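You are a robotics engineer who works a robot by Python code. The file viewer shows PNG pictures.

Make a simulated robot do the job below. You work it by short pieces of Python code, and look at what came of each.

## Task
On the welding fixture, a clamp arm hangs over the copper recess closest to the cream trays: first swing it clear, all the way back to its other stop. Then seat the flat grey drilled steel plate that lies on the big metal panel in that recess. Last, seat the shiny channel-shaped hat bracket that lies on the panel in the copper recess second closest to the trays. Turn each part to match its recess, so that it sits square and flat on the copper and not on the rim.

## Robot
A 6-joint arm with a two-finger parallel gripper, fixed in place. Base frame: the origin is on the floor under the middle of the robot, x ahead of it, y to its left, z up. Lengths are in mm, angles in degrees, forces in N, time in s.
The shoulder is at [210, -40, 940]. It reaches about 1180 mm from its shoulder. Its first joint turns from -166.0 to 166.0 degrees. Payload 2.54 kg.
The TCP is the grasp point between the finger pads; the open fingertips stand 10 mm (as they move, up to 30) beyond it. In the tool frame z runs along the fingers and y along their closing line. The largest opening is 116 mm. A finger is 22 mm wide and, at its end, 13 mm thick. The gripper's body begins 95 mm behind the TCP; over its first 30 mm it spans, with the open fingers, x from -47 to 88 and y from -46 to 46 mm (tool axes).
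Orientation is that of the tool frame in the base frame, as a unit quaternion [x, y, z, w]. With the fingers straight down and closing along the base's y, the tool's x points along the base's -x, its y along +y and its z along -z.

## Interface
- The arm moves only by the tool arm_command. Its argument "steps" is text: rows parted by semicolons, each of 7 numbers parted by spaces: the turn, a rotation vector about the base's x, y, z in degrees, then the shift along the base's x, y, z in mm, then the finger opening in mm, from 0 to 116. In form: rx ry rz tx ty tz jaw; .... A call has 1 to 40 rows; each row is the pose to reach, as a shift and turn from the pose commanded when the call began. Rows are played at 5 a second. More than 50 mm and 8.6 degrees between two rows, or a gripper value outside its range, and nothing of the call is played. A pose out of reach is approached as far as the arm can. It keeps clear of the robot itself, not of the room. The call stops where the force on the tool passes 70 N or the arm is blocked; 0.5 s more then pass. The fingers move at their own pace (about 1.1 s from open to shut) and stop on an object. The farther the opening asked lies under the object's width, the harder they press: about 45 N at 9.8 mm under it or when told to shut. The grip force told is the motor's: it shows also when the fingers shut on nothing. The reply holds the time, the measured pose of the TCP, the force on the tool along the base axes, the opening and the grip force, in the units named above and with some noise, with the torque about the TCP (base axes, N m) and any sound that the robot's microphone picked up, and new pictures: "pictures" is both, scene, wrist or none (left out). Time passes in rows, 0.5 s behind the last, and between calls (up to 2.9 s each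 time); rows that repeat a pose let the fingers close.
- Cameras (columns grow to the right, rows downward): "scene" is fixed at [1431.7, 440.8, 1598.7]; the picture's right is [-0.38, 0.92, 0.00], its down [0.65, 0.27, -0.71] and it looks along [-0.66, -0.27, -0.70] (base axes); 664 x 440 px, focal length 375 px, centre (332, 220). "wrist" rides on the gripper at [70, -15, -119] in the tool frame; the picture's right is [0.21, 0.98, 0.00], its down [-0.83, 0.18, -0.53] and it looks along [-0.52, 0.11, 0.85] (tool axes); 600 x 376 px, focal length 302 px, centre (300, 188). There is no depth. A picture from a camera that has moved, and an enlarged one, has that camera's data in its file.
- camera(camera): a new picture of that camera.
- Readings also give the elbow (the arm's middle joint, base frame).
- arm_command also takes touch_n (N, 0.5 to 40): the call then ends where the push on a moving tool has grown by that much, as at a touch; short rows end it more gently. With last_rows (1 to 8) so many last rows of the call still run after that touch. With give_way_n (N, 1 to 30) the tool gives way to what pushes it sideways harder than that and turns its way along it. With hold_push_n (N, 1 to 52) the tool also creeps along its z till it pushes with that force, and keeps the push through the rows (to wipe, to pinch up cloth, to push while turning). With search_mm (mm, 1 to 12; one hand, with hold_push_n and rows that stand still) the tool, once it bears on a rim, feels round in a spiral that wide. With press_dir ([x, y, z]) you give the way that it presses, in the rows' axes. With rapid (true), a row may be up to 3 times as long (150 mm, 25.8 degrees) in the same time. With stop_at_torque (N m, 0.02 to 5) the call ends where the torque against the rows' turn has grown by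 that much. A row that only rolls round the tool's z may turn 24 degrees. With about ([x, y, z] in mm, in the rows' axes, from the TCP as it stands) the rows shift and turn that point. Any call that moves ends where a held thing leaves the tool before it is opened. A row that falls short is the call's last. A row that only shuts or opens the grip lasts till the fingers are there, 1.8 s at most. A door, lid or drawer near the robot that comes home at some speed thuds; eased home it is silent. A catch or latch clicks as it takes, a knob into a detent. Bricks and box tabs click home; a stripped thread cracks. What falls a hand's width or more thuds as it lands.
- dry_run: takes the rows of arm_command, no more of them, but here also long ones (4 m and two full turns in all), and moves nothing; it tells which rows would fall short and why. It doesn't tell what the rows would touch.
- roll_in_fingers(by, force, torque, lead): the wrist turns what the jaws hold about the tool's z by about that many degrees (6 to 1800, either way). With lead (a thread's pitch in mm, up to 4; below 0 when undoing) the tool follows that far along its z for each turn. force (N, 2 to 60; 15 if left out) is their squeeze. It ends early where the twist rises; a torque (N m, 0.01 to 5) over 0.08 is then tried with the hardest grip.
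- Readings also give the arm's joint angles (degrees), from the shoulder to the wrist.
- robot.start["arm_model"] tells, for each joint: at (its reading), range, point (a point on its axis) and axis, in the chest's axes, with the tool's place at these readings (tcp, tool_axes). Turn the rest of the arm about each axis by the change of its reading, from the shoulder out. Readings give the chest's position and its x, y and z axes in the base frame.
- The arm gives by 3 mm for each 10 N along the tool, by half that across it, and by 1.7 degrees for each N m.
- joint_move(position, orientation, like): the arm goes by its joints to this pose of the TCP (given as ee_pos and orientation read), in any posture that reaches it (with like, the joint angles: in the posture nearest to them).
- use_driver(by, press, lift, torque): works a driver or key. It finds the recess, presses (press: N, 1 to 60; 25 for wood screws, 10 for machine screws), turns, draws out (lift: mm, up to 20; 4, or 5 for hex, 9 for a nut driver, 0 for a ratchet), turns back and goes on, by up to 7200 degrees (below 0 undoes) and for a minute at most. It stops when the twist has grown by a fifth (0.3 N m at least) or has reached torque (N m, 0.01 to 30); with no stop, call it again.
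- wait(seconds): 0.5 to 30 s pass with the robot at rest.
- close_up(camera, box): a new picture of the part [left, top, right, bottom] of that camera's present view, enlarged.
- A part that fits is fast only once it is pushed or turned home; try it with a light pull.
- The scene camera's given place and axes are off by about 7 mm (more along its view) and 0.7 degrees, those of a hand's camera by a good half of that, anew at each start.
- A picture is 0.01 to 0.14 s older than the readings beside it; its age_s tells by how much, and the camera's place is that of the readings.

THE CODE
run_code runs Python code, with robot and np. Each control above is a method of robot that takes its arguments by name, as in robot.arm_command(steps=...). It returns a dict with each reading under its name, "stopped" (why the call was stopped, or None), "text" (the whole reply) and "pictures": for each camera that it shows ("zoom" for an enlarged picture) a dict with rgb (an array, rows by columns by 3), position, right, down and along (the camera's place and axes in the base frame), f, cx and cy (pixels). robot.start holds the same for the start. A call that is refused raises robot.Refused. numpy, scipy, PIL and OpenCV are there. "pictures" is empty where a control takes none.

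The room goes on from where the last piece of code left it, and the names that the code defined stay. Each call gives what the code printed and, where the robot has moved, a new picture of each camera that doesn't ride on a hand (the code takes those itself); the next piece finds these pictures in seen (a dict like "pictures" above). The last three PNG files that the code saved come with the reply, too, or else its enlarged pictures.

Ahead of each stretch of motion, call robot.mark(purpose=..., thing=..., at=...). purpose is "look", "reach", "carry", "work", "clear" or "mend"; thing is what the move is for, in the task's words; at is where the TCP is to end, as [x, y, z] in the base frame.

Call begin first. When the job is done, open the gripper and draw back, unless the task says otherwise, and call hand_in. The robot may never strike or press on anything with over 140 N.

Request:
begin()

```text
The code runs in /workdir/runs/start0.
clock: 0.0
ee_pos: [355.5, 147.0, 1209.4]
orientation: [0.0, 1.0, 0.001, 0.001]
contact_force: [-1.1, 0.3, 1.4]
moment: [0.0, -0.03, 0.02]
grip_width: 115.8
gripper_force: 0.0
joint angles: [-52.5, -31.7, 0.0, 69.7, 0.0, 89.8, 52.5]
elbow: [65.4, -224.9, 1319.3]
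chest position: [210.5, -1.4, 939.2]
chest axes: [[1.0, -0.0002, -0.0004], [0.0002, 1.0, 0.0003], [0.0004, -0.0003, 1.0]]
at 0 s; pictures: scene
```

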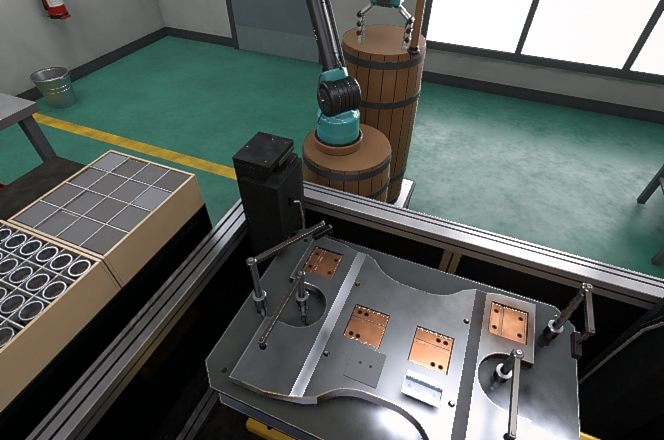

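```python
from PIL import Image
import json
print({k:v for k,v in robot.start.items() if k not in('pictures','text')})
def save(p,name):
    Image.fromarray(np.asarray(p['rgb']).astype(np.uint8)).save(name)
def info(p): return {k:(np.round(v,4).tolist() if not isinstance(v,str) else v) for k,v in p.items() if k!='rgb'}
r=robot.camera(camera='scene'); S0=r['pictures']['scene']; print(info(S0))
r=robot.close_up(camera='scene',box=[220,200,400,360]); Z1=r['pictures']['zoom']; save(Z1,'z1.png'); print(info(Z1),Z1['rgb'].shape)
r=robot.close_up(camera='scene',box=[320,290,480,420]); Z2=r['pictures']['zoom']; save(Z2,'z2.png')
r=robot.camera(camera='wrist'); W0=r['pictures']['wrist']; save(W0,'w0.png'); print(info(W0))
```

```text
{'stopped': None, 'clock': 0.0, 'ee_pos': [355.5, 147.0, 1209.4], 'orientation': [0.0, 1.0, 0.001, 0.001], 'contact_force': [-1.1, 0.3, 1.4], 'moment': [0.0, -0.03, 0.02], 'grip_width': 115.8, 'gripper_force': 0.0, 'joint angles': [-52.5, -31.7, 0.0, 69.7, 0.0, 89.8, 52.5], 'elbow': [65.4, -224.9, 1319.3], 'chest position': [210.5, -1.4, 939.2], 'chest axes': [[1.0, -0.0002, -0.0004], [0.0002, 1.0, 0.0003], [0.0004, -0.0003, 1.0]], 'arm_model': {'at': [-52.45, -31.74, 0.0, 69.73, -0.02, 89.85, 52.48], 'range': [[-164.0, 164.0], [-52.0, 84.0], [0.0, 0.0], [28.0, 167.0], [-164.0, 164.0], [-115.0, 115.0], [-172.0, 172.0]], 'point': [[-0.3, -39.8, -159.2], [-0.4, -39.7, 0.8], [-43.3, -95.4, 114.4], [-143.3, -225.3, 379.4], [82.4, 68.4, 516.2], [143.3, 147.6, 516.2], [143.4, 147.7, 451.2]], 'axis': [[0.0004, -0.0003, -1.0], [0.0, 0.0, 0.0], [0.0, 0.0, 0.0], [0.0, 0.0, 0.0], [0.6094, 0.7929, 0.0], [-0.7929, 0.6094, -0.0009], [0.0024, 0.0016, -1.0]], 'slides': [False, False, False, False, False, False, False], 'tcp': [143.9, 148.0, 271.2], 'tool_axes': [[-1.0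, 0.0004, -0.0024], [0.0004, 1.0, 0.0016], [0.0024, 0.0016, -1.0]]}}
{'position': [1431.7, 440.8, 1598.7], 'right': [-0.3834, 0.9236, 0.0], 'down': [0.649, 0.2694, -0.7115], 'along': [-0.6571, -0.2728, -0.7027], 'f': 375.2, 'cx': 332.0, 'cy': 220.0, 'age_s': 0.066}
{'position': [1431.7, 440.8, 1598.7], 'right': [-0.3834, 0.9236, 0.0], 'down': [0.649, 0.2694, -0.7115], 'along': [-0.6571, -0.2728, -0.7027], 'f': 1031.9, 'cx': 392.5, 'cy': 55.0, 'age_s': 0.066} (440, 664, 3)
{'position': [284.0, 132.7, 1327.2], 'right': [-0.2152, 0.9765, 0.0012], 'down': [0.8245, 0.1811, 0.5362], 'along': [0.5234, 0.1164, -0.8441], 'f': 301.6, 'cx': 300.0, 'cy': 188.0, 'age_s': 0.035}
at 0 s; pictures: z1.png, z2.png, w0.png
```

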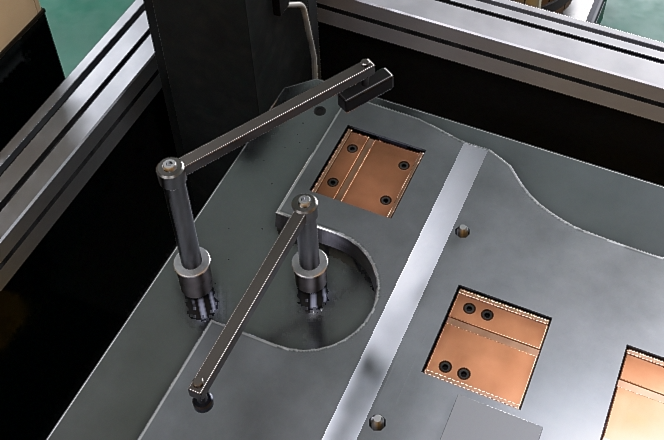

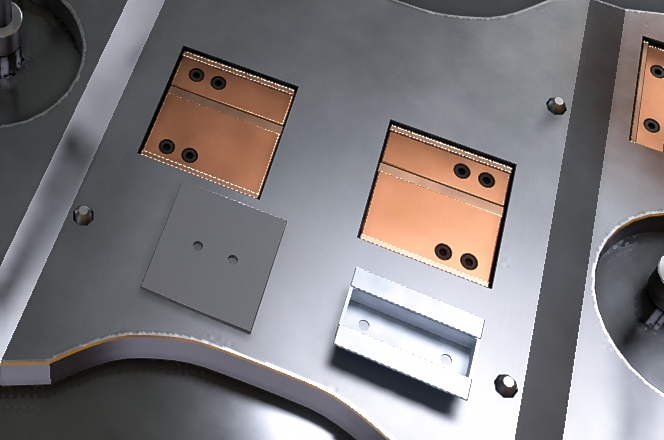

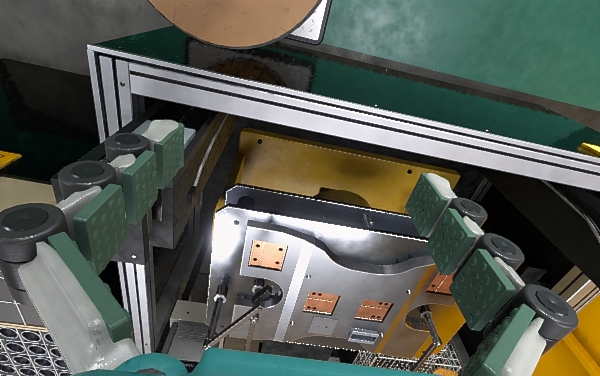

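```python
def cu(cam,box,name):
    r=robot.close_up(camera=cam,box=box); p=r['pictures']['zoom']; save(p,name); print(name,info(p),p['rgb'].shape); return p
WA=cu('wrist',[195,220,335,370],'a.png')
WB=cu('wrist',[290,270,410,360],'b.png')
SA=cu('scene',[460,260,620,440],'c.png')
```

```text
a.png {'position': [284.0, 132.7, 1327.2], 'right': [-0.2152, 0.9765, 0.0012], 'down': [0.8245, 0.1811, 0.5362], 'along': [0.5234, 0.1164, -0.8441], 'f': 756.1, 'cx': 387.7, 'cy': -80.2, 'age_s': 0.035} (376, 600, 3)
b.png {'position': [284.0, 132.7, 1327.2], 'right': [-0.2152, 0.9765, 0.0012], 'down': [0.8245, 0.1811, 0.5362], 'along': [0.5234, 0.1164, -0.8441], 'f': 1260.2, 'cx': 91.1, 'cy': -342.6, 'age_s': 0.035} (376, 600, 3)
c.png {'position': [1431.7, 440.8, 1598.7], 'right': [-0.3834, 0.9236, 0.0], 'down': [0.649, 0.2694, -0.7115], 'along': [-0.6571, -0.2728, -0.7027], 'f': 917.2, 'cx': -147.6, 'cy': -97.8, 'age_s': 0.066} (440, 664, 3)
at 0 s; pictures: a.png, b.png, c.png
```

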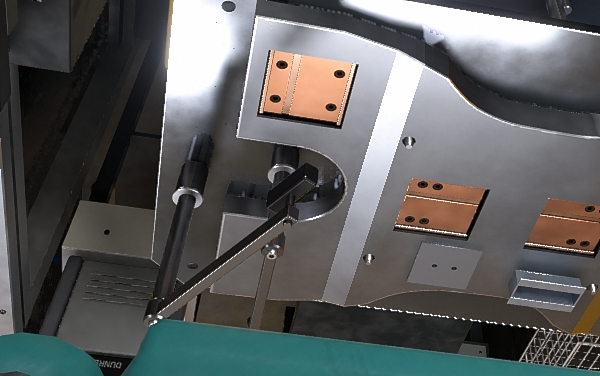

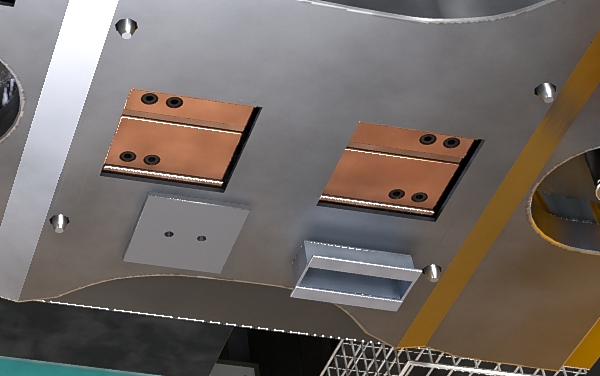

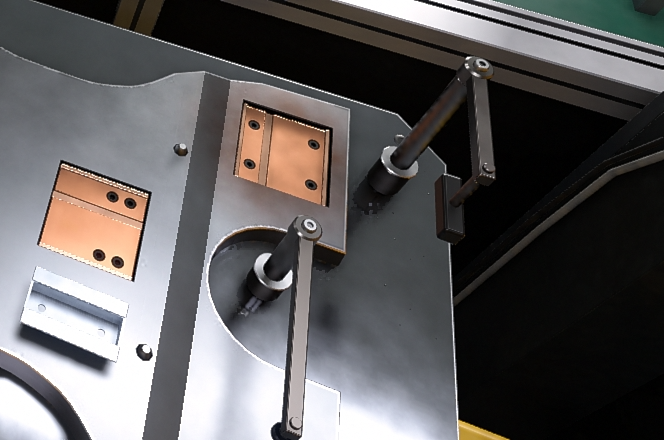

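```python
def ray(p,u,v):
    d=np.array(p['right'])*(u-p['cx'])/p['f']+np.array(p['down'])*(v-p['cy'])/p['f']+np.array(p['along'])
    return np.array(p['position'],float),d/np.linalg.norm(d)
def tri(*obs):
    A=np.zeros((3,3));b=np.zeros(3);R=[]
    for p,u,v in obs:
        o,d=ray(p,u,v);M=np.eye(3)-np.outer(d,d);A+=M;b+=M@o;R.append((o,M))
    X=np.linalg.solve(A,b)
    return X,[round(float(np.linalg.norm(M@(X-o))),1) for o,M in R]
def onz(p,u,v,z):
    o,d=ray(p,u,v);return o+d*(z-o[2])/d[2]
def proj(p,X):
    q=np.array(X,float)-np.array(p['position']);z=q@np.array(p['along'])
    return np.array([p['cx']+p['f']*(q@np.array(p['right']))/z,p['cy']+p['f']*(q@np.array(p['down']))/z]).T
np.set_printoptions(precision=1,suppress=True,linewidth=150)
pairs={'r1 s1':((Z1,352,148),(WA,282,64)),'r1 s2':((Z1,404,165),(WA,339,73)),'r1 s3':((Z1,333,182),(WA,275,98)),'r1 s4':((Z1,386,200),(WA,330,107)),
'pivot':((Z1,170,165),(WA,153,320)),'arm tip':((Z1,367,63),(WA,290,219)),'pivot2':((Z1,305,201),(WA,272,254)),
'r2 s1':((Z2,196,75),(WB,149,99)),'r2 s2':((Z2,219,83),(WB,174,102)),'r2 s3':((Z2,166,147),(WB,128,157)),'r2 s4':((Z2,189,155),(WB,152,160)),
'pl h1':((Z2,198,246),(WB,169,234)),'pl h2':((Z2,233,259),(WB,202,238)),
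'pl c1':((Z2,181,182),(WB,148,195)),'pl c2':((Z2,287,220),(WB,249,209)),'pl c3':((Z2,250,331),(WB,220,272)),'pl c4':((Z2,141,286),(WB,124,260)),
'br c1':((Z2,357,267),(WB,304,240)),'br c2':((Z2,484,316),(WB,412,256)),'br c3':((Z2,467,399),(WB,398,312)),'br c4':((Z2,334,343),(WB,291,296))}
for k,o in pairs.items(): print(k,*tri(*o))
SB=cu('scene',[285,205,375,295],'a.png')
SC=cu('scene',[335,335,455,415],'b.png')
WC=cu('wrist',[235,230,305,320],'c.png')
```

```text
r1 s1 [808.9 140.3 780.6] [3.2, 3.2]
r1 s2 [808.7 197.4 780.1] [2.5, 2.5]
r1 s3 [856.5 140.3 780.2] [2.8, 2.8]
r1 s4 [856.8 197.4 780.2] [2.1, 2.1]
pivot [1002.2   66.8  936.3] [2.7, 2.7]
arm tip [829.6 168.6 935.2] [2.7, 2.7]
pivot2 [957.5 164.8 883.9] [2.4, 2.4]
r2 s1 [944.6 315.3 787.5] [2.3, 2.3]
r2 s2 [944.3 332.5 787.1] [1.9, 1.9]
r2 s3 [1006.4  315.5  787.3] [2.7, 2.7]
r2 s4 [1005.9  332.2  787.3] [2.6, 2.6]
pl h1 [1069.4  360.2  797.6] [2.2, 2.2]
pl h2 [1068.9  384.   797.7] [2.3, 2.3]
pl c1 [1031.3  335.2  796.4] [2.7, 2.7]
pl c2 [1030.2  407.8  797.1] [1.6, 1.6]
pl c3 [1107.5  408.   796.5] [2.3, 2.3]
pl c4 [1107.6  336.1  797.1] [2.8, 2.8]
br c1 [1047.3  455.3  803.2] [1.5, 1.5]
br c2 [1048.   535.2  804.1] [1.8, 1.8]
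br c3 [1102.3  537.9  812.7] [2.5, 2.5]
br c4 [1101.   457.4  811.9] [2.2, 2.2]
a.png {'position': [1431.7, 440.8, 1598.7], 'right': [-0.3834, 0.9236, 0.0], 'down': [0.649, 0.2694, -0.7115], 'along': [-0.6571, -0.2728, -0.7027], 'f': 1834.4, 'cx': 341.8, 'cy': 73.3, 'age_s': 0.066} (440, 664, 3)
b.png {'position': [1431.7, 440.8, 1598.7], 'right': [-0.3834, 0.9236, 0.0], 'down': [0.649, 0.2694, -0.7115], 'along': [-0.6571, -0.2728, -0.7027], 'f': 2063.7, 'cx': -14.5, 'cy': -632.5, 'age_s': 0.066} (440, 664, 3)
c.png {'position': [284.0, 132.7, 1327.2], 'right': [-0.2152, 0.9765, 0.0012], 'down': [0.8245, 0.1811, 0.5362], 'along': [0.5234, 0.1164, -0.8441], 'f': 1260.2, 'cx': 425.3, 'cy': -175.5, 'age_s': 0.035} (376, 600, 3)
at 0 s; pictures: a.png, b.png, c.png
```

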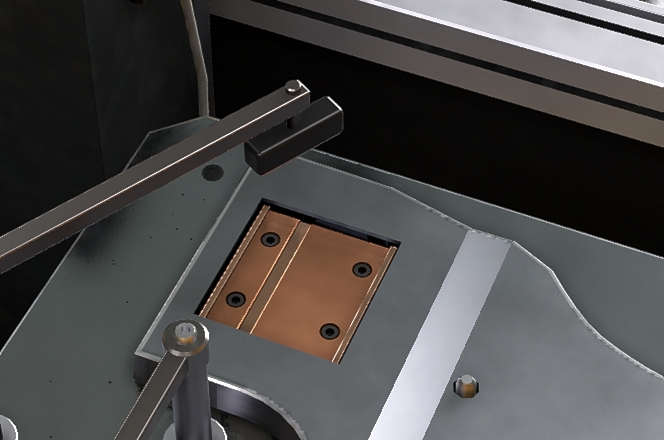

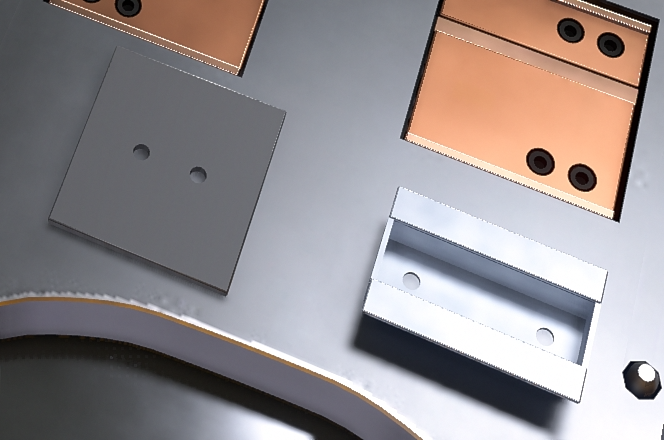

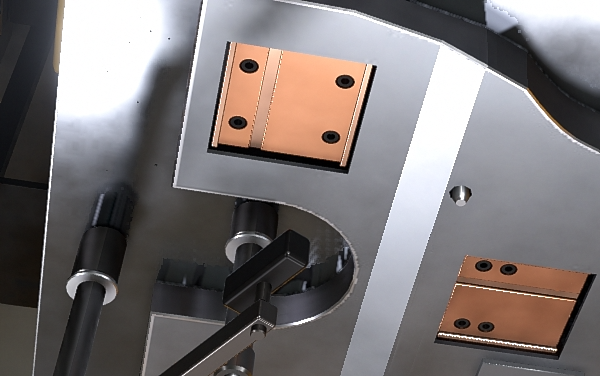

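```python
SD=cu('scene',[225,235,315,330],'a.png')
SE=cu('scene',[330,0,440,75],'b.png')
SF=cu('scene',[190,110,370,290],'c.png')
for n,(u,v,z) in {'pivR':(478,66,936),'tipR':(487,168,935),'rec4':(284,155,780),'piv2R':(309,226,884)}.items(): print(n,onz(SA,u,v,z))
for n,o in {'r1a':((SB,263,198),(WC,227,41)),'r1b':((SB,402,241),(WC,378,65)),'r1c':((SB,338,364),(WC,349,174)),'r1d':((SB,194,314),(WC,207,152)),
'r2a':((Z2,184,46),(WB,131,88)),'r2b':((Z2,298,86),(WB,263,107)),'r2c':((Z2,261,198),(WB,224,192)),'r2d':((Z2,138,153),(WB,100,175))}.items(): print(n,*tri(*o))
```

```text
a.png {'position': [1431.7, 440.8, 1598.7], 'right': [-0.3834, 0.9236, 0.0], 'down': [0.649, 0.2694, -0.7115], 'along': [-0.6571, -0.2728, -0.7027], 'f': 1737.9, 'cx': 619.2, 'cy': -69.5, 'age_s': 0.066} (440, 664, 3)
b.png {'position': [1431.7, 440.8, 1598.7], 'right': [-0.3834, 0.9236, 0.0], 'down': [0.649, 0.2694, -0.7115], 'along': [-0.6571, -0.2728, -0.7027], 'f': 2201.3, 'cx': 21.1, 'cy': 1290.7, 'age_s': 0.066} (440, 664, 3)
c.png {'position': [1431.7, 440.8, 1598.7], 'right': [-0.3834, 0.9236, 0.0], 'down': [0.649, 0.2694, -0.7115], 'along': [-0.6571, -0.2728, -0.7027], 'f': 917.2, 'cx': 459.1, 'cy': 268.9, 'age_s': 0.066} (440, 664, 3)
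pivR [790.6 764.5 936. ]
tipR [895.5 765.2 935. ]
rec4 [831.8 655.8 780. ]
piv2R [968.  652.2 884. ]
r1a [787.  125.7 787.1] [2.7, 2.7]
r1b [786.2 213.3 787.3] [2.7, 2.7]
r1c [880.  213.1 786.6] [3.4, 3.4]
r1d [879.6 125.6 786.6] [2.9, 2.9]
r2a [928.9 299.7 793.8] [2.0, 2.0]
r2b [928.6 387.  793.8] [2.5, 2.5]
r2c [1020.3  387.3  793.6] [1.7, 1.7]
r2d [1021.3  299.8  793.2] [2.2, 2.2]
at 0 s; pictures: a.png, b.png, c.png
```

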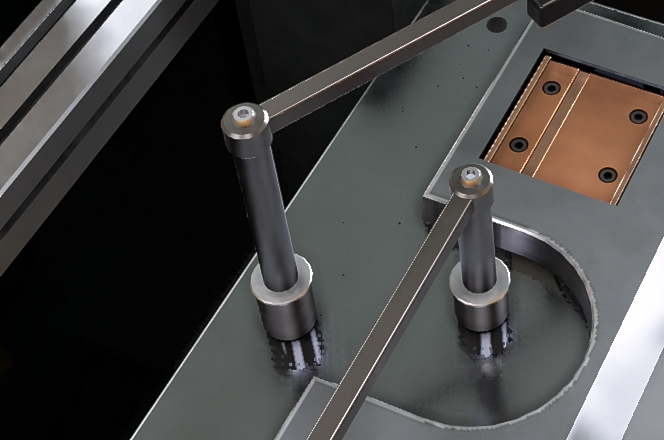

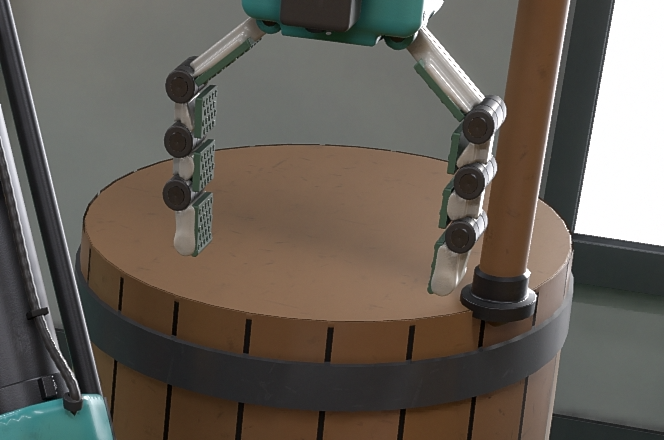

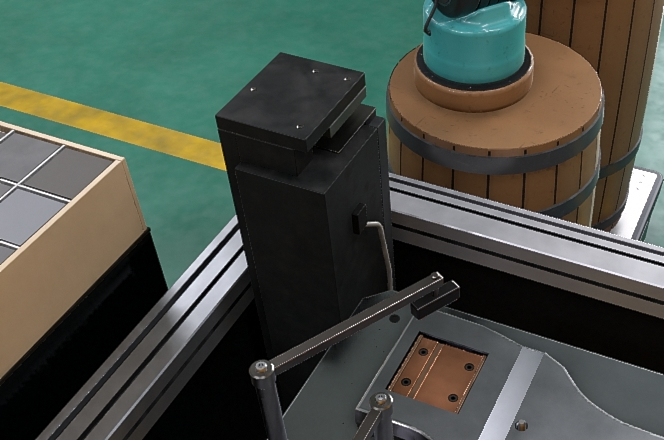

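```python
WD=cu('wrist',[335,318,395,356],'a.png')
SG=cu('scene',[390,358,460,412],'b.png')
SH=cu('scene',[332,298,402,355],'c.png')
```

```text
a.png {'position': [284.0, 132.7, 1327.2], 'right': [-0.2152, 0.9765, 0.0012], 'down': [0.8245, 0.1811, 0.5362], 'along': [0.5234, 0.1164, -0.8441], 'f': 2984.7, 'cx': -343.2, 'cy': -1286.3, 'age_s': 0.035} (376, 600, 3)
b.png {'position': [1431.7, 440.8, 1598.7], 'right': [-0.3834, 0.9236, 0.0], 'down': [0.649, 0.2694, -0.7115], 'along': [-0.6571, -0.2728, -0.7027], 'f': 3057.4, 'cx': -425.8, 'cy': -1124.4, 'age_s': 0.066} (440, 664, 3)
c.png {'position': [1431.7, 440.8, 1598.7], 'right': [-0.3834, 0.9236, 0.0], 'down': [0.649, 0.2694, -0.7115], 'along': [-0.6571, -0.2728, -0.7027], 'f': 2896.5, 'cx': 61.8, 'cy': -602.1, 'age_s': 0.066} (440, 664, 3)
at 0 s; pictures: a.png, b.png, c.png
```

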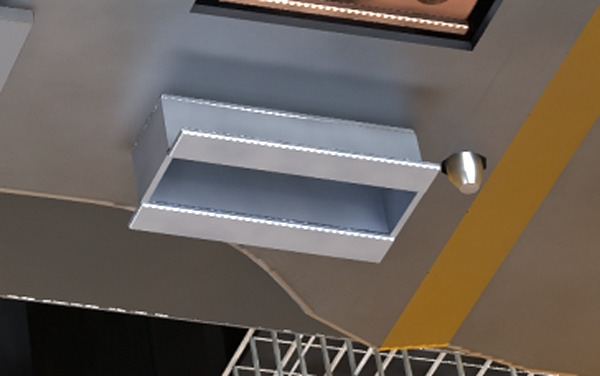

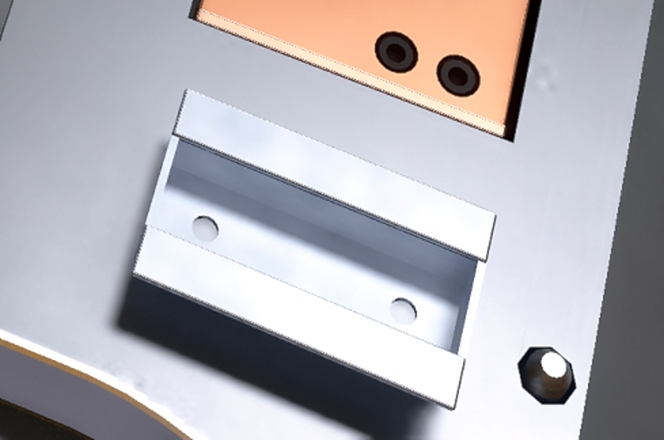

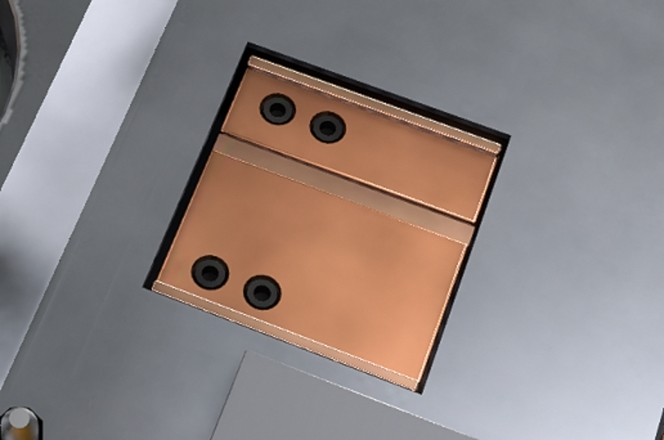

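```python
for n,o in {'b1':((SG,187,89),(WD,183,130)),'b2':((SG,496,215),(WD,440,165)),'b3':((SG,455,407),(WD,381,263)),'b4':((SG,133,273),(WD,129,228)),
'i1':((SG,173,133),(WD,168,158)),'i2':((SG,489,262),(WD,422,192)),'i3':((SG,464,358),(WD,395,239)),'i4':((SG,147,225),(WD,142,204)),'pin':((SG,553,363),(WD,470,186))}.items(): print(n,*tri(*o))
for u,v in [(163,94),(412,130),(132,146)]: print(onz(WD,u,v,794))
print('holes',onz(SG,205,228,796),onz(SG,403,310,796))
for z in (950,1000,1050,1100):
    print(z,[onz(SF,u,v,z) for u,v in [(281,53),(365,72),(312,141),(216,117)]])
from scipy.spatial.transform import Rotation as Rot, Slerp
R0=Rot.from_quat([0,1,0,0])
def ori(yaw=0,lean=0): # lean>0: fingers point along -tool x(default +x)
    return Rot.from_euler('z',yaw,degrees=True)*Rot.from_euler('y',-lean,degrees=True)*R0
cur={'p':np.array(robot.start['ee_pos']),'R':Rot.from_quat(robot.start['orientation']),'jaw':116}
def row(p,R,jaw):
    rv=(R*cur['R'].inv()).as_rotvec(degrees=True); t=np.array(p)-cur['p']
    return ' '.join('%.2f'%x for x in [*rv,*t,jaw])
def dry(p,R): return robot.dry_run(steps=row(p,R,cur['jaw']))['text']
print(ori(0,20).apply([0,0,1]))
for p,y,l in [((880,140,950),-30,0),((1002,-80,950),90,0),((1069,372,820),0,0),((1069,372,820),0,10),((1069,372,820),0,20),((1075,497,830),0,20),((1075,497,830),0,30),((1075,497,830),0,40)]:
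    print(p,y,l,dry(p,ori(y,l)))
```

```text
b1 [1050.5  458.   811.9] [2.0, 2.0]
b2 [1051.8  538.4  811.2] [1.7, 1.7]
b3 [1102.4  537.8  812.4] [1.9, 1.9]
b4 [1101.6  457.3  812.2] [2.0, 2.0]
i1 [1063.6  457.5  812.8] [1.9, 1.9]
i2 [1064.9  538.2  812.1] [1.0, 1.0]
i3 [1090.   537.8  812. ] [2.0, 2.0]
i4 [1088.7  457.5  812.2] [1.9, 1.9]
pin [1077.3  560.   799.8] [2.0, 2.0]
[1060.8  460.   794. ]
[1062.2  539.3  794. ]
[1088.3  458.8  794. ]
holes [1077.4  469.9  796. ] [1078.1  521.3  796. ]
950 [array([ 540.4, -184.1,  950. ]), array([538.7, -61. , 950. ]), array([694.2, -52. , 950. ]), array([ 696.4, -182.8,  950. ])]
1000 [array([ 609.1, -135.9, 1000. ]), array([ 607.5,  -22.3, 1000. ]), array([ 751. ,  -14.1, 1000. ]), array([ 753.1, -134.7, 1000. ])]
1050 [array([ 677.8,  -87.7, 1050. ]), array([ 676.3,   16.4, 1050. ]), array([ 807.9,   23.9, 1050. ]), array([ 809.7,  -86.6, 1050. ])]
1100 [array([ 746.5,  -39.6, 1100. ]), array([ 745.2,   55.1, 1100. ]), array([ 864.7,   61.9, 1100. ]), array([ 866.4,  -38.6, 1100. ])]
[ 0.3  0.  -0.9]
(880, 140, 950) -30 0 every row is in reach
(1002, -80, 950) 90 0 every row is in reach
(1069, 372, 820) 0 0 would fall short: row 1 (row 1: the arm is stretched; short by 29.0 mm and 0.0 degrees; no clear posture reaches the last pose from here; it does with the tool turned by [21.0, -21.0, 0.0] degrees about the base axes)
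(1069, 372, 820) 0 10 every row is in reach
(1069, 372, 820) 0 20 every row is in reach
(1075, 497, 830) 0 20 would fall short: row 1 (row 1: the arm is stretched; short by 24.0 mm and 0.0 degrees; no clear posture reaches the last pose from here; it does with the tool turned by [20.0, -21.0, 7.0] degrees about the base axes)
(1075, 497, 830) 0 30 every row is in reach
(1075, 497, 830) 0 40 every row is in reach
at 0 s; pictures: scene
```

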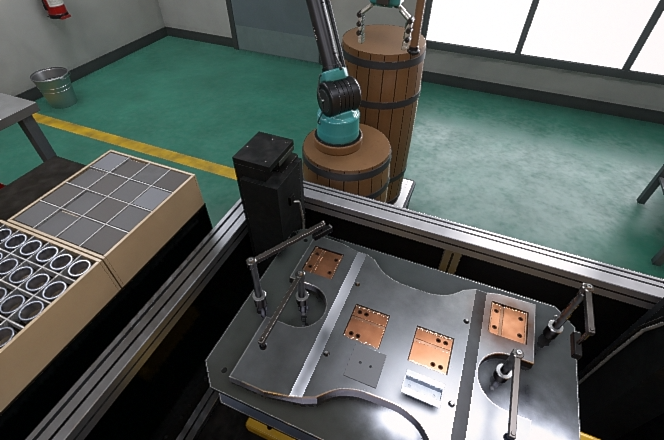

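```python
WE=cu('wrist',[90,90,290,280],'a.png')
im=np.asarray(WE['rgb']).astype(float)/255; Image.fromarray((im**0.55*255).astype(np.uint8)).save('a.png')
im=np.asarray(SF['rgb']).astype(float)/255; Image.fromarray((im**0.55*255).astype(np.uint8)).save('b.png')
for z in (900,950,1000,1050):
    print(z,[proj(WE,onz(SF,u,v,z)) for u,v in [(281,53),(365,72),(312,141),(216,117)]])
```

```text
a.png {'position': [284.0, 132.7, 1327.2], 'right': [-0.2152, 0.9765, 0.0012], 'down': [0.8245, 0.1811, 0.5362], 'along': [0.5234, 0.1164, -0.8441], 'f': 596.9, 'cx': 517.7, 'cy': 193.9, 'age_s': 0.035} (376, 600, 3)
900 [array([-51.8,  -7.4]), array([147.2,  30.5]), array([179.9, 219.1]), array([  6.5, 192. ])]
950 [array([ -6.3, 124.6]), array([177.8, 155.9]), array([203.7, 313.5]), array([ 41.1, 290.6])]
1000 [array([ 39.3, 257.1]), array([208.6, 282.2]), array([228.2, 410.9]), array([ 76.7, 392.1])]
1050 [array([ 85.1, 389.9]), array([239.6, 409.5]), array([253.5, 511.4]), array([113.3, 496.4])]
at 0 s; pictures: a.png, b.png
```

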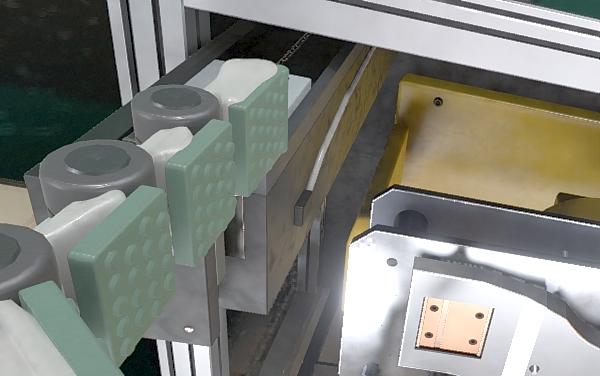

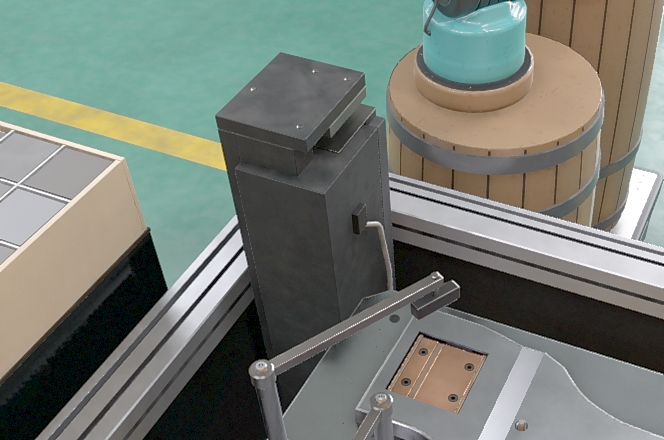

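```python
from scipy.interpolate import CubicSpline, PchipInterpolator
LOG=[]
def rep(r):
    LOG.append(r)
    print({k:r.get(k) for k in ['stopped','clock','ee_pos','orientation','contact_force','moment','grip_width','gripper_force','joint angles']})
def plan(wps,vmax=40,wmax=6.5,ramp=3):
    # wps: list of (p,R,jaw); flowing path from the commanded pose
    P=[cur['p']]+[np.array(w[0],float) for w in wps]; Rs=[cur['R']]+[w[1] for w in wps]; J=[cur['jaw']]+[w[2] for w in wps]
    s=[0]
    for i in range(1,len(P)):
        s.append(s[-1]+max(np.linalg.norm(P[i]-P[i-1])/vmax,np.degrees((Rs[i]*Rs[i-1].inv()).magnitude())/wmax,0.2))
    f=PchipInterpolator(s,np.array(P)); sl=Slerp(s,Rot.concatenate(Rs))
    n=int(np.ceil(s[-1]+ramp-1))
    w=np.array([min(1,(i+1)/ramp,(n-i)/ramp) for i in range(n)]); u=np.cumsum(w)/w.sum()*s[-1]; u=np.minimum(u,s[-1])
    return [(f(x),sl(x),float(np.interp(x,s,J))) for x in u]
def play(poses,**kw):
    r=robot.arm_command(steps='; '.join(row(*q) for q in poses),**kw); rep(r)
    if r['stopped'] is None:
        cur.update(p=np.array(poses[-1][0],float),R=poses[-1][1],jaw=poses[-1][2])
    else:
        print(r['text']); cur.update(p=np.array(r['ee_pos']),R=Rot.from_quat(r['orientation']),jaw=poses[-1][2])
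    return r
def go(wps,vmax=40,wmax=6.5,ramp=3,**kw): return play(plan(wps,vmax,wmax,ramp),**kw)
def wpic(name):
    r=robot.camera(camera='wrist'); p=r['pictures']['wrist']; save(p,name); print(info(p)); return p
robot.mark(purpose='reach',thing='clamp arm',at=[881,138,948])
r=go([((815,142,1035),ori(-24,0),50)])
W1=wpic('a.png')
```

```text
{'stopped': None, 'clock': 4.0, 'ee_pos': [815.5, 143.8, 1037.2], 'orientation': [0.207, 0.978, 0.001, -0.001], 'contact_force': [-0.3, -0.1, -0.3], 'moment': [0.02, -0.01, 0.01], 'grip_width': 51.1, 'gripper_force': 0.0, 'joint angles': [-16.8, 18.9, 0.0, 101.4, 0.2, 89.9, 40.6]}
{'position': [743.9, 157.3, 1154.0], 'right': [0.1958, 0.9806, 0.0046], 'down': [0.8291, -0.168, 0.5333], 'along': [0.5237, -0.1006, -0.8459], 'f': 301.6, 'cx': 300.0, 'cy': 188.0, 'age_s': 0.029}
at 4 s; pictures: scene, a.png
```

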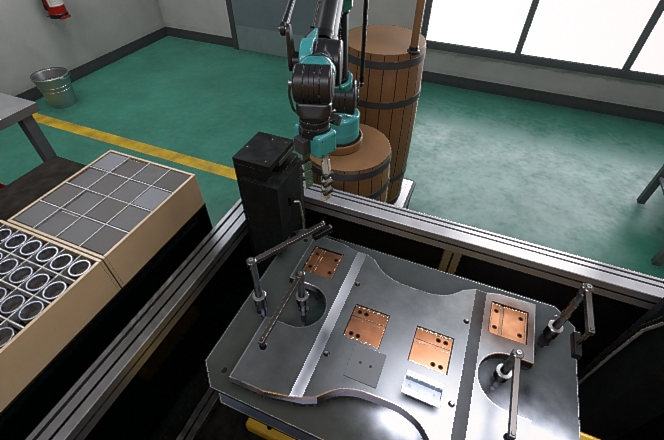

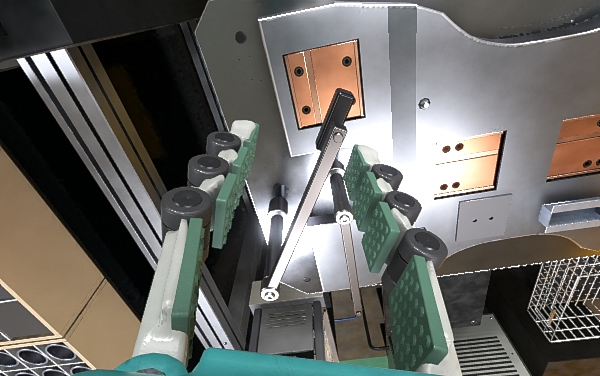

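```python
W1a=cu('wrist',[270,30,380,150],'a.png')
W1b=cu('wrist',[210,110,400,310],'b.png')
W1c=cu('wrist',[410,90,600,250],'c.png')
```

```text
a.png {'position': [743.9, 157.3, 1154.0], 'right': [0.1958, 0.9806, 0.0046], 'down': [0.8291, -0.168, 0.5333], 'along': [0.5237, -0.1006, -0.8459], 'f': 945.1, 'cx': 221.7, 'cy': 495.1, 'age_s': 0.029} (376, 600, 3)
b.png {'position': [743.9, 157.3, 1154.0], 'right': [0.1958, 0.9806, 0.0046], 'down': [0.8291, -0.168, 0.5333], 'along': [0.5237, -0.1006, -0.8459], 'f': 567.1, 'cx': 290.6, 'cy': 146.6, 'age_s': 0.029} (376, 600, 3)
c.png {'position': [743.9, 157.3, 1154.0], 'right': [0.1958, 0.9806, 0.0046], 'down': [0.8291, -0.168, 0.5333], 'along': [0.5237, -0.1006, -0.8459], 'f': 708.9, 'cx': -105.0, 'cy': 230.3, 'age_s': 0.029} (376, 600, 3)
at 4 s; pictures: a.png, b.png, c.png
```

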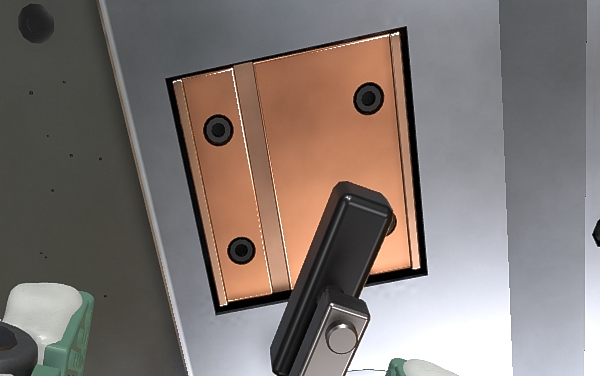

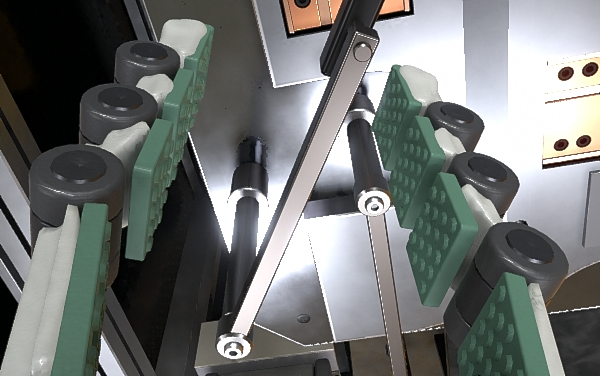

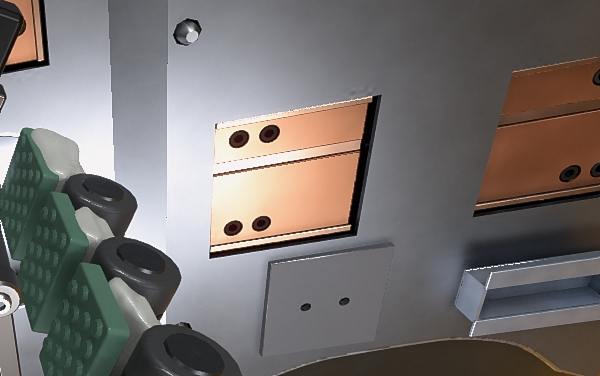

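```python
S1a=cu('scene',[280,130,360,210],'a.png')
W1d=cu('wrist',[425,120,520,205],'b.png')
W1e=cu('wrist',[445,185,525,248],'c.png')
```

```text
a.png {'position': [1431.7, 440.8, 1598.7], 'right': [-0.3834, 0.9236, 0.0], 'down': [0.649, 0.2694, -0.7115], 'along': [-0.6571, -0.2728, -0.7027], 'f': 2063.7, 'cx': 398.0, 'cy': 495.0, 'age_s': 0.06} (440, 664, 3)
b.png {'position': [743.9, 157.3, 1154.0], 'right': [0.1958, 0.9806, 0.0046], 'down': [0.8291, -0.168, 0.5333], 'along': [0.5237, -0.1006, -0.8459], 'f': 1334.3, 'cx': -463.1, 'cy': 300.8, 'age_s': 0.029} (376, 600, 3)
c.png {'position': [743.9, 157.3, 1154.0], 'right': [0.1958, 0.9806, 0.0046], 'down': [0.8291, -0.168, 0.5333], 'along': [0.5237, -0.1006, -0.8459], 'f': 1800.3, 'cx': -804.1, 'cy': 17.9, 'age_s': 0.029} (376, 600, 3)
at 4 s; pictures: a.png, b.png, c.png
```

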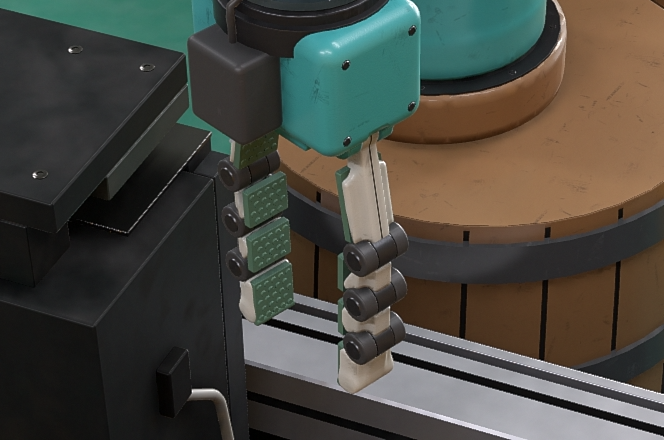

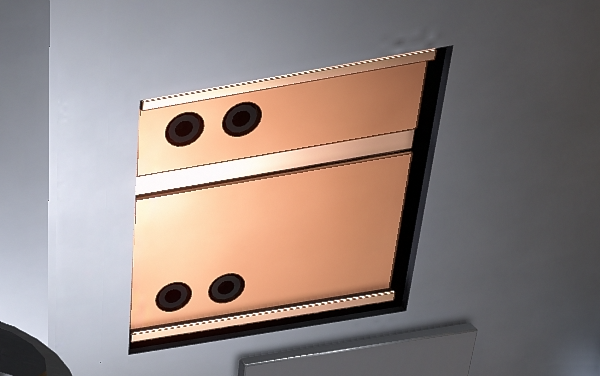

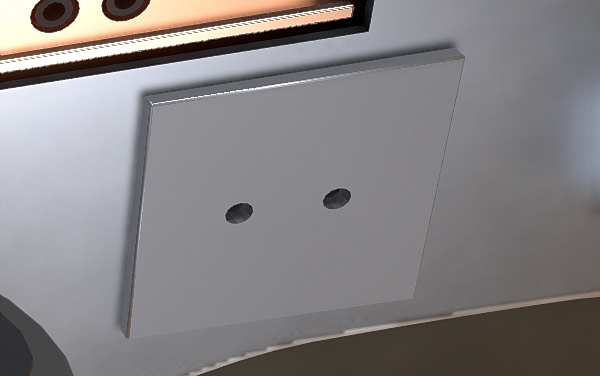

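```python
from scipy.optimize import least_squares
OBS={
'r1s1':[(SB,270,239.5),(WC,248,66),(W1a,218,130)],'r1s2':[(SB,362,269.5),(WC,345,82),(W1a,368.5,98.5)],'r1s3':[(SB,235.5,299.5),(WC,238,122.5),(W1a,241,250)],'r1s4':[(SB,330,331),(WC,330,137)],
'r1a':[(SB,263,198),(WC,227,41),(W1a,165,78)],'r1b':[(SB,402,241),(WC,378,65),(W1a,407.5,26)],'r1c':[(SB,338,364),(WC,349,174),(W1a,428,275)],'r1d':[(SB,194,314),(WC,207,152),(W1a,216,315)],
'r2a':[(SH,247,42),(WB,131,88),(W1d,140,100)],'r2b':[(SH,511,135),(WB,263,107),(W1d,453,45)],'r2c':[(SH,421,394),(WB,224,192),(W1d,406,311)],'r2d':[(SH,142,288),(WB,100,175),(W1d,128,354)],
'r2s1':[(SH,277.5,108.5),(WB,149,99),(W1d,184.5,129)],'r2s2':[(SH,328,127),(WB,174,102),(W1d,242,119)],'r2s3':[(SH,210,272),(WB,128,157),(W1d,173.5,296.5)],'r2s4':[(SH,262,292),(WB,152,160),(W1d,226.5,288)],
'ph1':[(SC,141,152),(WB,169,234),(W1e,239,213)],'ph2':[(SC,198.5,174.5),(WB,202,238),(W1e,336.5,198.5)],
'pa':[(SC,115,46),(WB,148,197),(W1e,151,103)],'pb':[(SC,286,112),(WB,249,211),(W1e,465,57)],'pc':[(SC,227,291),(WB,220,272),(W1e,413,298)],'pd':[(SC,48,219),(WB,124,260),(W1e,128,338)],
'b1':[(SG,187,89),(WD,183,130)],'b2':[(SG,496,215),(WD,440,165)],'b3':[(SG,455,407),(WD,381,263)],'b4':[(SG,133,273),(WD,129,228),(W1c,470,336)],
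'piv':[(SD,244,113),(WA,153,320),(W1b,234,349)],'piv2':[(SD,471,175),(WA,272,254),(W1b,374,206)],'tip':[(SB,293,85),(WC,259,330),(W1a,342,339)],
'pin1':[(SB,467,380),(WC,460,202),(W1c,192,37)],
}
def isscene(p): return abs(p['position'][0]-1431.7)<1 and abs(p['position'][2]-1598.7)<1
def vkey(p): return tuple(np.round(p['position'],1))
def corr(p,c,e=None):
    M=np.array([p['right'],p['down'],p['along']]).T
    U,_,Vt=np.linalg.svd(M);M=U@Vt
    c=np.array(c)+(0 if e is None else e)
    M2=M@Rot.from_rotvec(c[:3],degrees=True).as_matrix()
    q=dict(p);q.update(position=np.array(p['position'])+M@c[3:],right=M2[:,0],down=M2[:,1],along=M2[:,2]);return q
CAL={'s':np.zeros(6),'w':np.zeros(6),'v':{}}
def C(p): return corr(p,CAL['s']) if isscene(p) else corr(p,CAL['w'],CAL['v'].get(vkey(p)))
def BA(show=True):
    names=list(OBS); views=sorted({vkey(o[0]) for n in names for o in OBS[n] if not isscene(o[0])})
    X0=np.array([tri(*OBS[n])[0] for n in names]); nv=len(views)
    def res(x):
        cs,cw=x[:6],x[6:12];E=x[12:12+6*nv].reshape(-1,6);X=x[12+6*nv:].reshape(-1,3);out=[];cache={}
        for n,Xi in zip(names,X):
            for p,u,v in OBS[n]:
                if id(p) not in cache: cache[id(p)]=corr(p,cs) if isscene(p) else corr(p,cw,E[views.index(vkey(p))])
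                out+=list((proj(cache[id(p)],Xi)-[u,v])/0.8)
        out+=list(cs/np.array([.5,.5,.5,5,5,8]))+list(cw/np.array([.3,.3,.3,2.5,2.5,4]))+list((E/np.array([.08,.08,.08,.4,.4,.4])).ravel())
        return np.array(out)
    s=least_squares(res,np.r_[np.zeros(12+6*nv),X0.ravel()],loss='soft_l1',f_scale=2)
    x=s.x;CAL.update(s=x[:6],w=x[6:12],v={k:x[12+6*i:18+6*i] for i,k in enumerate(views)})
    X=dict(zip(names,x[12+6*nv:].reshape(-1,3))); sd=np.sqrt(np.diag(np.linalg.inv(s.jac.T@s.jac)))
    print('rms',np.sqrt(np.mean(s.fun**2)),'s',np.round(x[:6],2).tolist(),'w',np.round(x[6:12],2).tolist(),'sd w',np.round(sd[6:12],2).tolist())
    if show:
        for i,n in enumerate(names): print(n,X[n],sd[12+6*nv+3*i:15+6*nv+3*i],[round(float(np.linalg.norm(proj(C(p),X[n])-[u,v])),1) for p,u,v in OBS[n]])
    return X
X=BA()
```

```text
rms 0.6174922314064031 s [-0.22, 0.22, -0.46, -2.61, 5.05, -7.43] w [-0.22, 0.1, 0.01, -1.19, -1.07, -2.87] sd w [0.13, 0.17, 0.19, 2.33, 2.34, 3.51]
r1s1 [816.7 142.7 775. ] [2.8 2.8 3.6] [0.2, 0.7, 0.6]
r1s2 [816.6 200.8 775.4] [2.9 2.9 3.6] [0.3, 0.4, 0.3]
r1s3 [864.5 142.9 774.9] [2.8 2.8 3.5] [0.3, 0.5, 0.4]
r1s4 [864.6 200.7 775.4] [2.9 2.9 3.5] [0.5, 0.5]
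r1a [793.8 127.7 781.1] [2.7 2.7 3.6] [0.4, 0.4, 0.2]
r1b [793.6 216.4 782.1] [2.9 2.9 3.6] [0.7, 1.0, 0.6]
r1c [887.6 216.3 781.8] [2.9 2.9 3.5] [1.4, 1.1, 0.3]
r1d [887.5 127.9 781.3] [2.8 2.7 3.5] [0.5, 0.4, 0.1]
r2a [936.7 303.4 790. ] [3.  3.  3.5] [0.4, 0.6, 0.5]
r2b [936.5 392.1 790.5] [3.2 3.2 3.6] [0.1, 0.6, 0.1]
r2c [1030.2  392.2  790.8] [3.3 3.2 3.6] [0.1, 0.8, 0.4]
r2d [1030.4  303.7  789.9] [3.1 3.  3.5] [0.2, 0.1, 0.3]
r2s1 [952.4 319.8 783.9] [3.1 3.  3.5] [0.2, 0.5, 0.2]
r2s2 [952.4 336.9 783.8] [3.1 3.1 3.5] [0.2, 0.4, 0.1]
r2s3 [1014.4  320.   784.1] [3.1 3.1 3.5] [0.2, 0.6, 0.3]
r2s4 [1014.4  336.9  784.1] [3.2 3.1 3.5] [0.2, 0.2, 0.2]
ph1 [1078.4  364.9  795.3] [3.3 3.1 3.5] [0.1, 0.1, 0.0]
ph2 [1078.3  388.9  795.4] [3.3 3.2 3.6] [0.6, 0.4, 0.5]
pa [1039.1  340.1  794.4] [3.2 3.1 3.5] [1.4, 1.8, 1.0]
pb [1039.5  413.6  795.1] [3.3 3.2 3.6] [0.2, 1.6, 0.4]
pc [1117.2  413.4  795.5] [3.4 3.2 3.6] [0.6, 1.6, 0.6]
pd [1117.7  340.6  794.7] [3.3 3.1 3.5] [0.4, 1.0, 0.2]
b1 [1059.   463.5  810.2] [3.5 3.3 3.6] [0.1, 0.1]
b2 [1060.   544.5  810. ] [3.6 3.5 3.7] [0.1, 0.1]
b3 [1110.9  543.9  811.5] [3.7 3.5 3.7] [0.4, 0.5]
b4 [1110.4  462.9  810.7] [3.5 3.3 3.6] [0.2, 0.3, 0.5]
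piv [1011.8   69.3  935.5] [2.6 2.5 3.4] [0.3, 3.0, 1.5]
piv2 [966.  166.8 880.8] [2.8 2.6 3.4] [0.6, 0.1, 0.8]
tip [839.9 169.4 934.6] [2.6 2.5 3.4] [0.8, 1.7, 0.7]
pin1 [880.9 286.7 796.9] [3.  3.  3.5] [0.4, 0.5, 0.2]
at 4 s; pictures: none, as the robot has not moved
```

```python
def totool(p,r):
    R=Rot.from_quat(r['orientation']).inv();q=dict(p)
    q.update(position=R.apply(np.array(p['position'])-r['ee_pos']),right=R.apply(p['right']),down=R.apply(p['down']),along=R.apply(p['along']));return q
def onax(p,u,v,ax,val):
    o,d=ray(p,u,v);return o+d*(val-o[ax])/d[ax]
r1=LOG[-1]
T=totool(C(W1b),r1); print(T['position'])
for u,v in [(214,27),(393,65)]: print(onax(T,u,v,0,11))
TS=totool(C(S1a),r1)
for u,v in [(258,325),(295,303)]: print(onax(TS,u,v,1,-25.5))
print(tri((T,214,27),(TS,295,303)))
T0=totool(C(WE),robot.start); print(onax(T0,289,66,1,-58),onax(T0,289,66,0,11))
print('bar',[onz(C(W1b),u,v,932) for u,v in [(297,160),(319,165)]])
print(onz(C(SB),310,91,932),proj(C(SB),onz(C(SB),310,91,932)-[0,0,10]))
```

```text
[  73.4  -18.2 -118.5]
[ 11.  -26.1  38.2]
[11.  28.1 37.8]
[ -8.8 -25.5  31.7]
[ 13.1 -25.5  31.5]
(array([ 13.5, -25.8,  31.9]), [0.1, 0.1])
[ 12.1 -58.   16.5] [ 11.  -58.8  19. ]
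bar [array([889.4, 131.9, 932. ]), array([894.3, 141.7, 932. ])]
[837.6 177.8 932. ] [310.1 104.6]
at 4 s; pictures: none, as the robot has not moved
```

```python
PIV=np.array([1010.5,69.0]); A0=149.8; RAD=140
def arc(a,z=943): return (np.r_[PIV+RAD*np.array([np.cos(np.radians(a)),np.sin(np.radians(a))]),z],ori(a-180,0))
off=np.array(r1['ee_pos'])-cur['p']; print(off); cur['p']=cur['p']+off*0.7
p,R=arc(A0)
r=go([(p+[0,0,42],R,30),(p,R,22)],vmax=25)
W2=wpic('a.png'); r2=r
S2a=cu('scene',[255,190,345,270],'b.png')
```

```text
[0.5 1.8 2.2]
{'stopped': None, 'clock': 6.1, 'ee_pos': [888.2, 139.0, 942.8], 'orientation': [0.261, 0.965, 0.0, -0.001], 'contact_force': [-0.1, -1.0, 0.0], 'moment': [-0.01, -0.01, 0.0], 'grip_width': 21.9, 'gripper_force': 0.1, 'joint angles': [-14.7, 31.0, 0.0, 109.6, 0.1, 90.0, 45.0]}
{'position': [820.1, 160.6, 1061.0], 'right': [0.3067, 0.9518, 0.001], 'down': [0.8053, -0.2599, 0.5328], 'along': [0.5074, -0.1626, -0.8462], 'f': 301.6, 'cx': 300.0, 'cy': 188.0, 'age_s': 0.052}
b.png {'position': [1431.7, 440.8, 1598.7], 'right': [-0.3834, 0.9236, 0.0], 'down': [0.649, 0.2694, -0.7115], 'along': [-0.6571, -0.2728, -0.7027], 'f': 2063.7, 'cx': 508.0, 'cy': 165.0, 'age_s': 0.051} (440, 664, 3)
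at 6 s; pictures: scene, a.png, b.png
```

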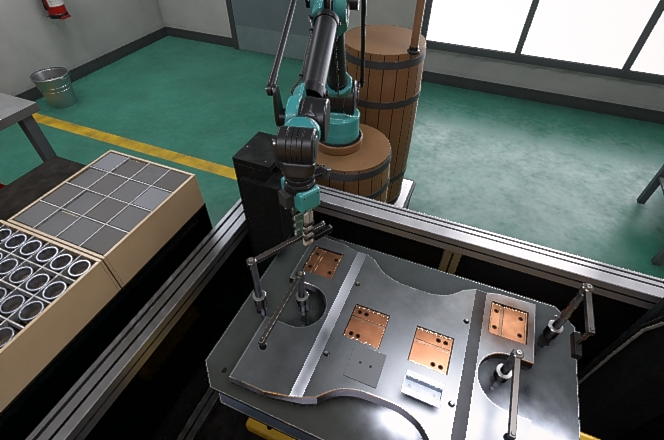

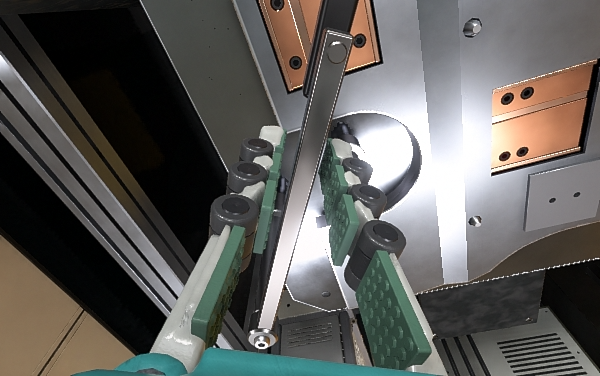

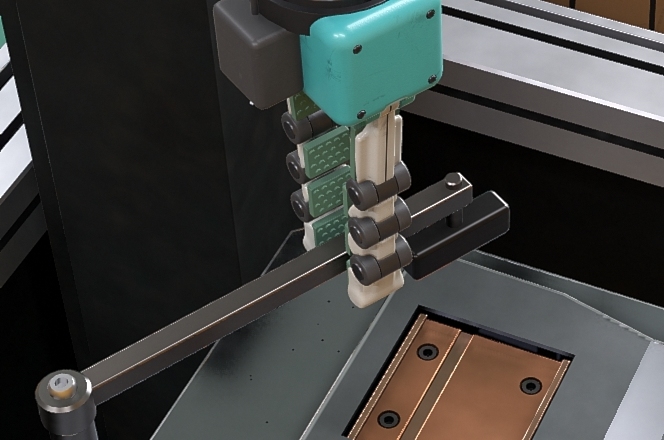

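```python
W2a=cu('wrist',[250,0,400,100],'w2a.png'); W2b=cu('wrist',[470,50,600,240],'w2b.png'); W2c=cu('wrist',[230,110,390,210],'w2c.png'); W2d=cu('wrist',[225,310,305,360],'w2d.png')
robot.mark(purpose='work',thing='clamp arm',at=arc(240)[0].tolist())
poses=[(*arc(a),18) for a in np.arange(A0+2.5,A0+100.1,2.5)]
r=play(poses,touch_n=12)
d=np.array(r['ee_pos'][:2])-PIV; print(np.degrees(np.arctan2(d[1],d[0]))%360)
W3=wpic('a.png')
```

```text
w2a.png {'position': [820.1, 160.6, 1061.0], 'right': [0.3067, 0.9518, 0.001], 'down': [0.8053, -0.2599, 0.5328], 'along': [0.5074, -0.1626, -0.8462], 'f': 1134.2, 'cx': 206.0, 'cy': 706.9, 'age_s': 0.052} (376, 600, 3)
w2b.png {'position': [820.1, 160.6, 1061.0], 'right': [0.3067, 0.9518, 0.001], 'down': [0.8053, -0.2599, 0.5328], 'along': [0.5074, -0.1626, -0.8462], 'f': 596.9, 'cx': 6.3, 'cy': 273.1, 'age_s': 0.052} (376, 600, 3)
w2c.png {'position': [820.1, 160.6, 1061.0], 'right': [0.3067, 0.9518, 0.001], 'down': [0.8053, -0.2599, 0.5328], 'along': [0.5074, -0.1626, -0.8462], 'f': 1131.2, 'cx': 262.5, 'cy': 293.0, 'age_s': 0.052} (376, 600, 3)
w2d.png {'position': [820.1, 160.6, 1061.0], 'right': [0.3067, 0.9518, 0.001], 'down': [0.8053, -0.2599, 0.5328], 'along': [0.5074, -0.1626, -0.8462], 'f': 2262.3, 'cx': 562.5, 'cy': -914.5, 'age_s': 0.052} (376, 600, 3)
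{'stopped': "stopped in row 3: the force on the tool changed by as much as was asked; the commanded pose now lies on the row's line, as far along as the tool got", 'clock': 7.2, 'ee_pos': [887.6, 136.7, 941.7], 'orientation': [0.241, 0.971, 0.006, -0.001], 'contact_force': [4.6, 5.8, -0.9], 'moment': [0.07, -0.1, -0.11], 'grip_width': 19.0, 'gripper_force': 3.4, 'joint angles': [-14.4, 30.6, 0.0, 109.9, 0.6, 89.5, 42.2]}
clock: 7.2
ee_pos: [887.6, 136.7, 941.7]
orientation: [0.241, 0.971, 0.006, -0.001]
contact_force: [4.6, 5.8, -0.9]
moment: [0.07, -0.1, -0.11]
grip_width: 19.0
gripper_force: 3.4
joint angles: [-14.4, 30.6, 0.0, 109.9, 0.6, 89.5, 42.2]
elbow: [429.4, 15.5, 1324.2]
joints allow a turn about the tool's z of: [130.0, -210.0]
chest position: [212.0, -0.2, 938.7]
chest axes: [[1.0, -0.0001, -0.0011], [0.0001, 1.0, -0.0006], [0.0011, 0.0006, 1.0]]
stopped in row 3: the force on the tool changed by as much as was asked; the commanded pose now lies on the row's line, as far along as the tool got
151.1516376056597
{'position': [818.7, 154.2, 1059.6], 'right': [0.2644, 0.9644, 0.0117], 'down': [0.8133, -0.2295, 0.5345], 'along': [0.5182, -0.1318, -0.8451], 'f': 301.6, 'cx': 300.0, 'cy': 188.0, 'age_s': 0.037}
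at 7 s; pictures: scene, w2c.png, w2d.png, a.png
```

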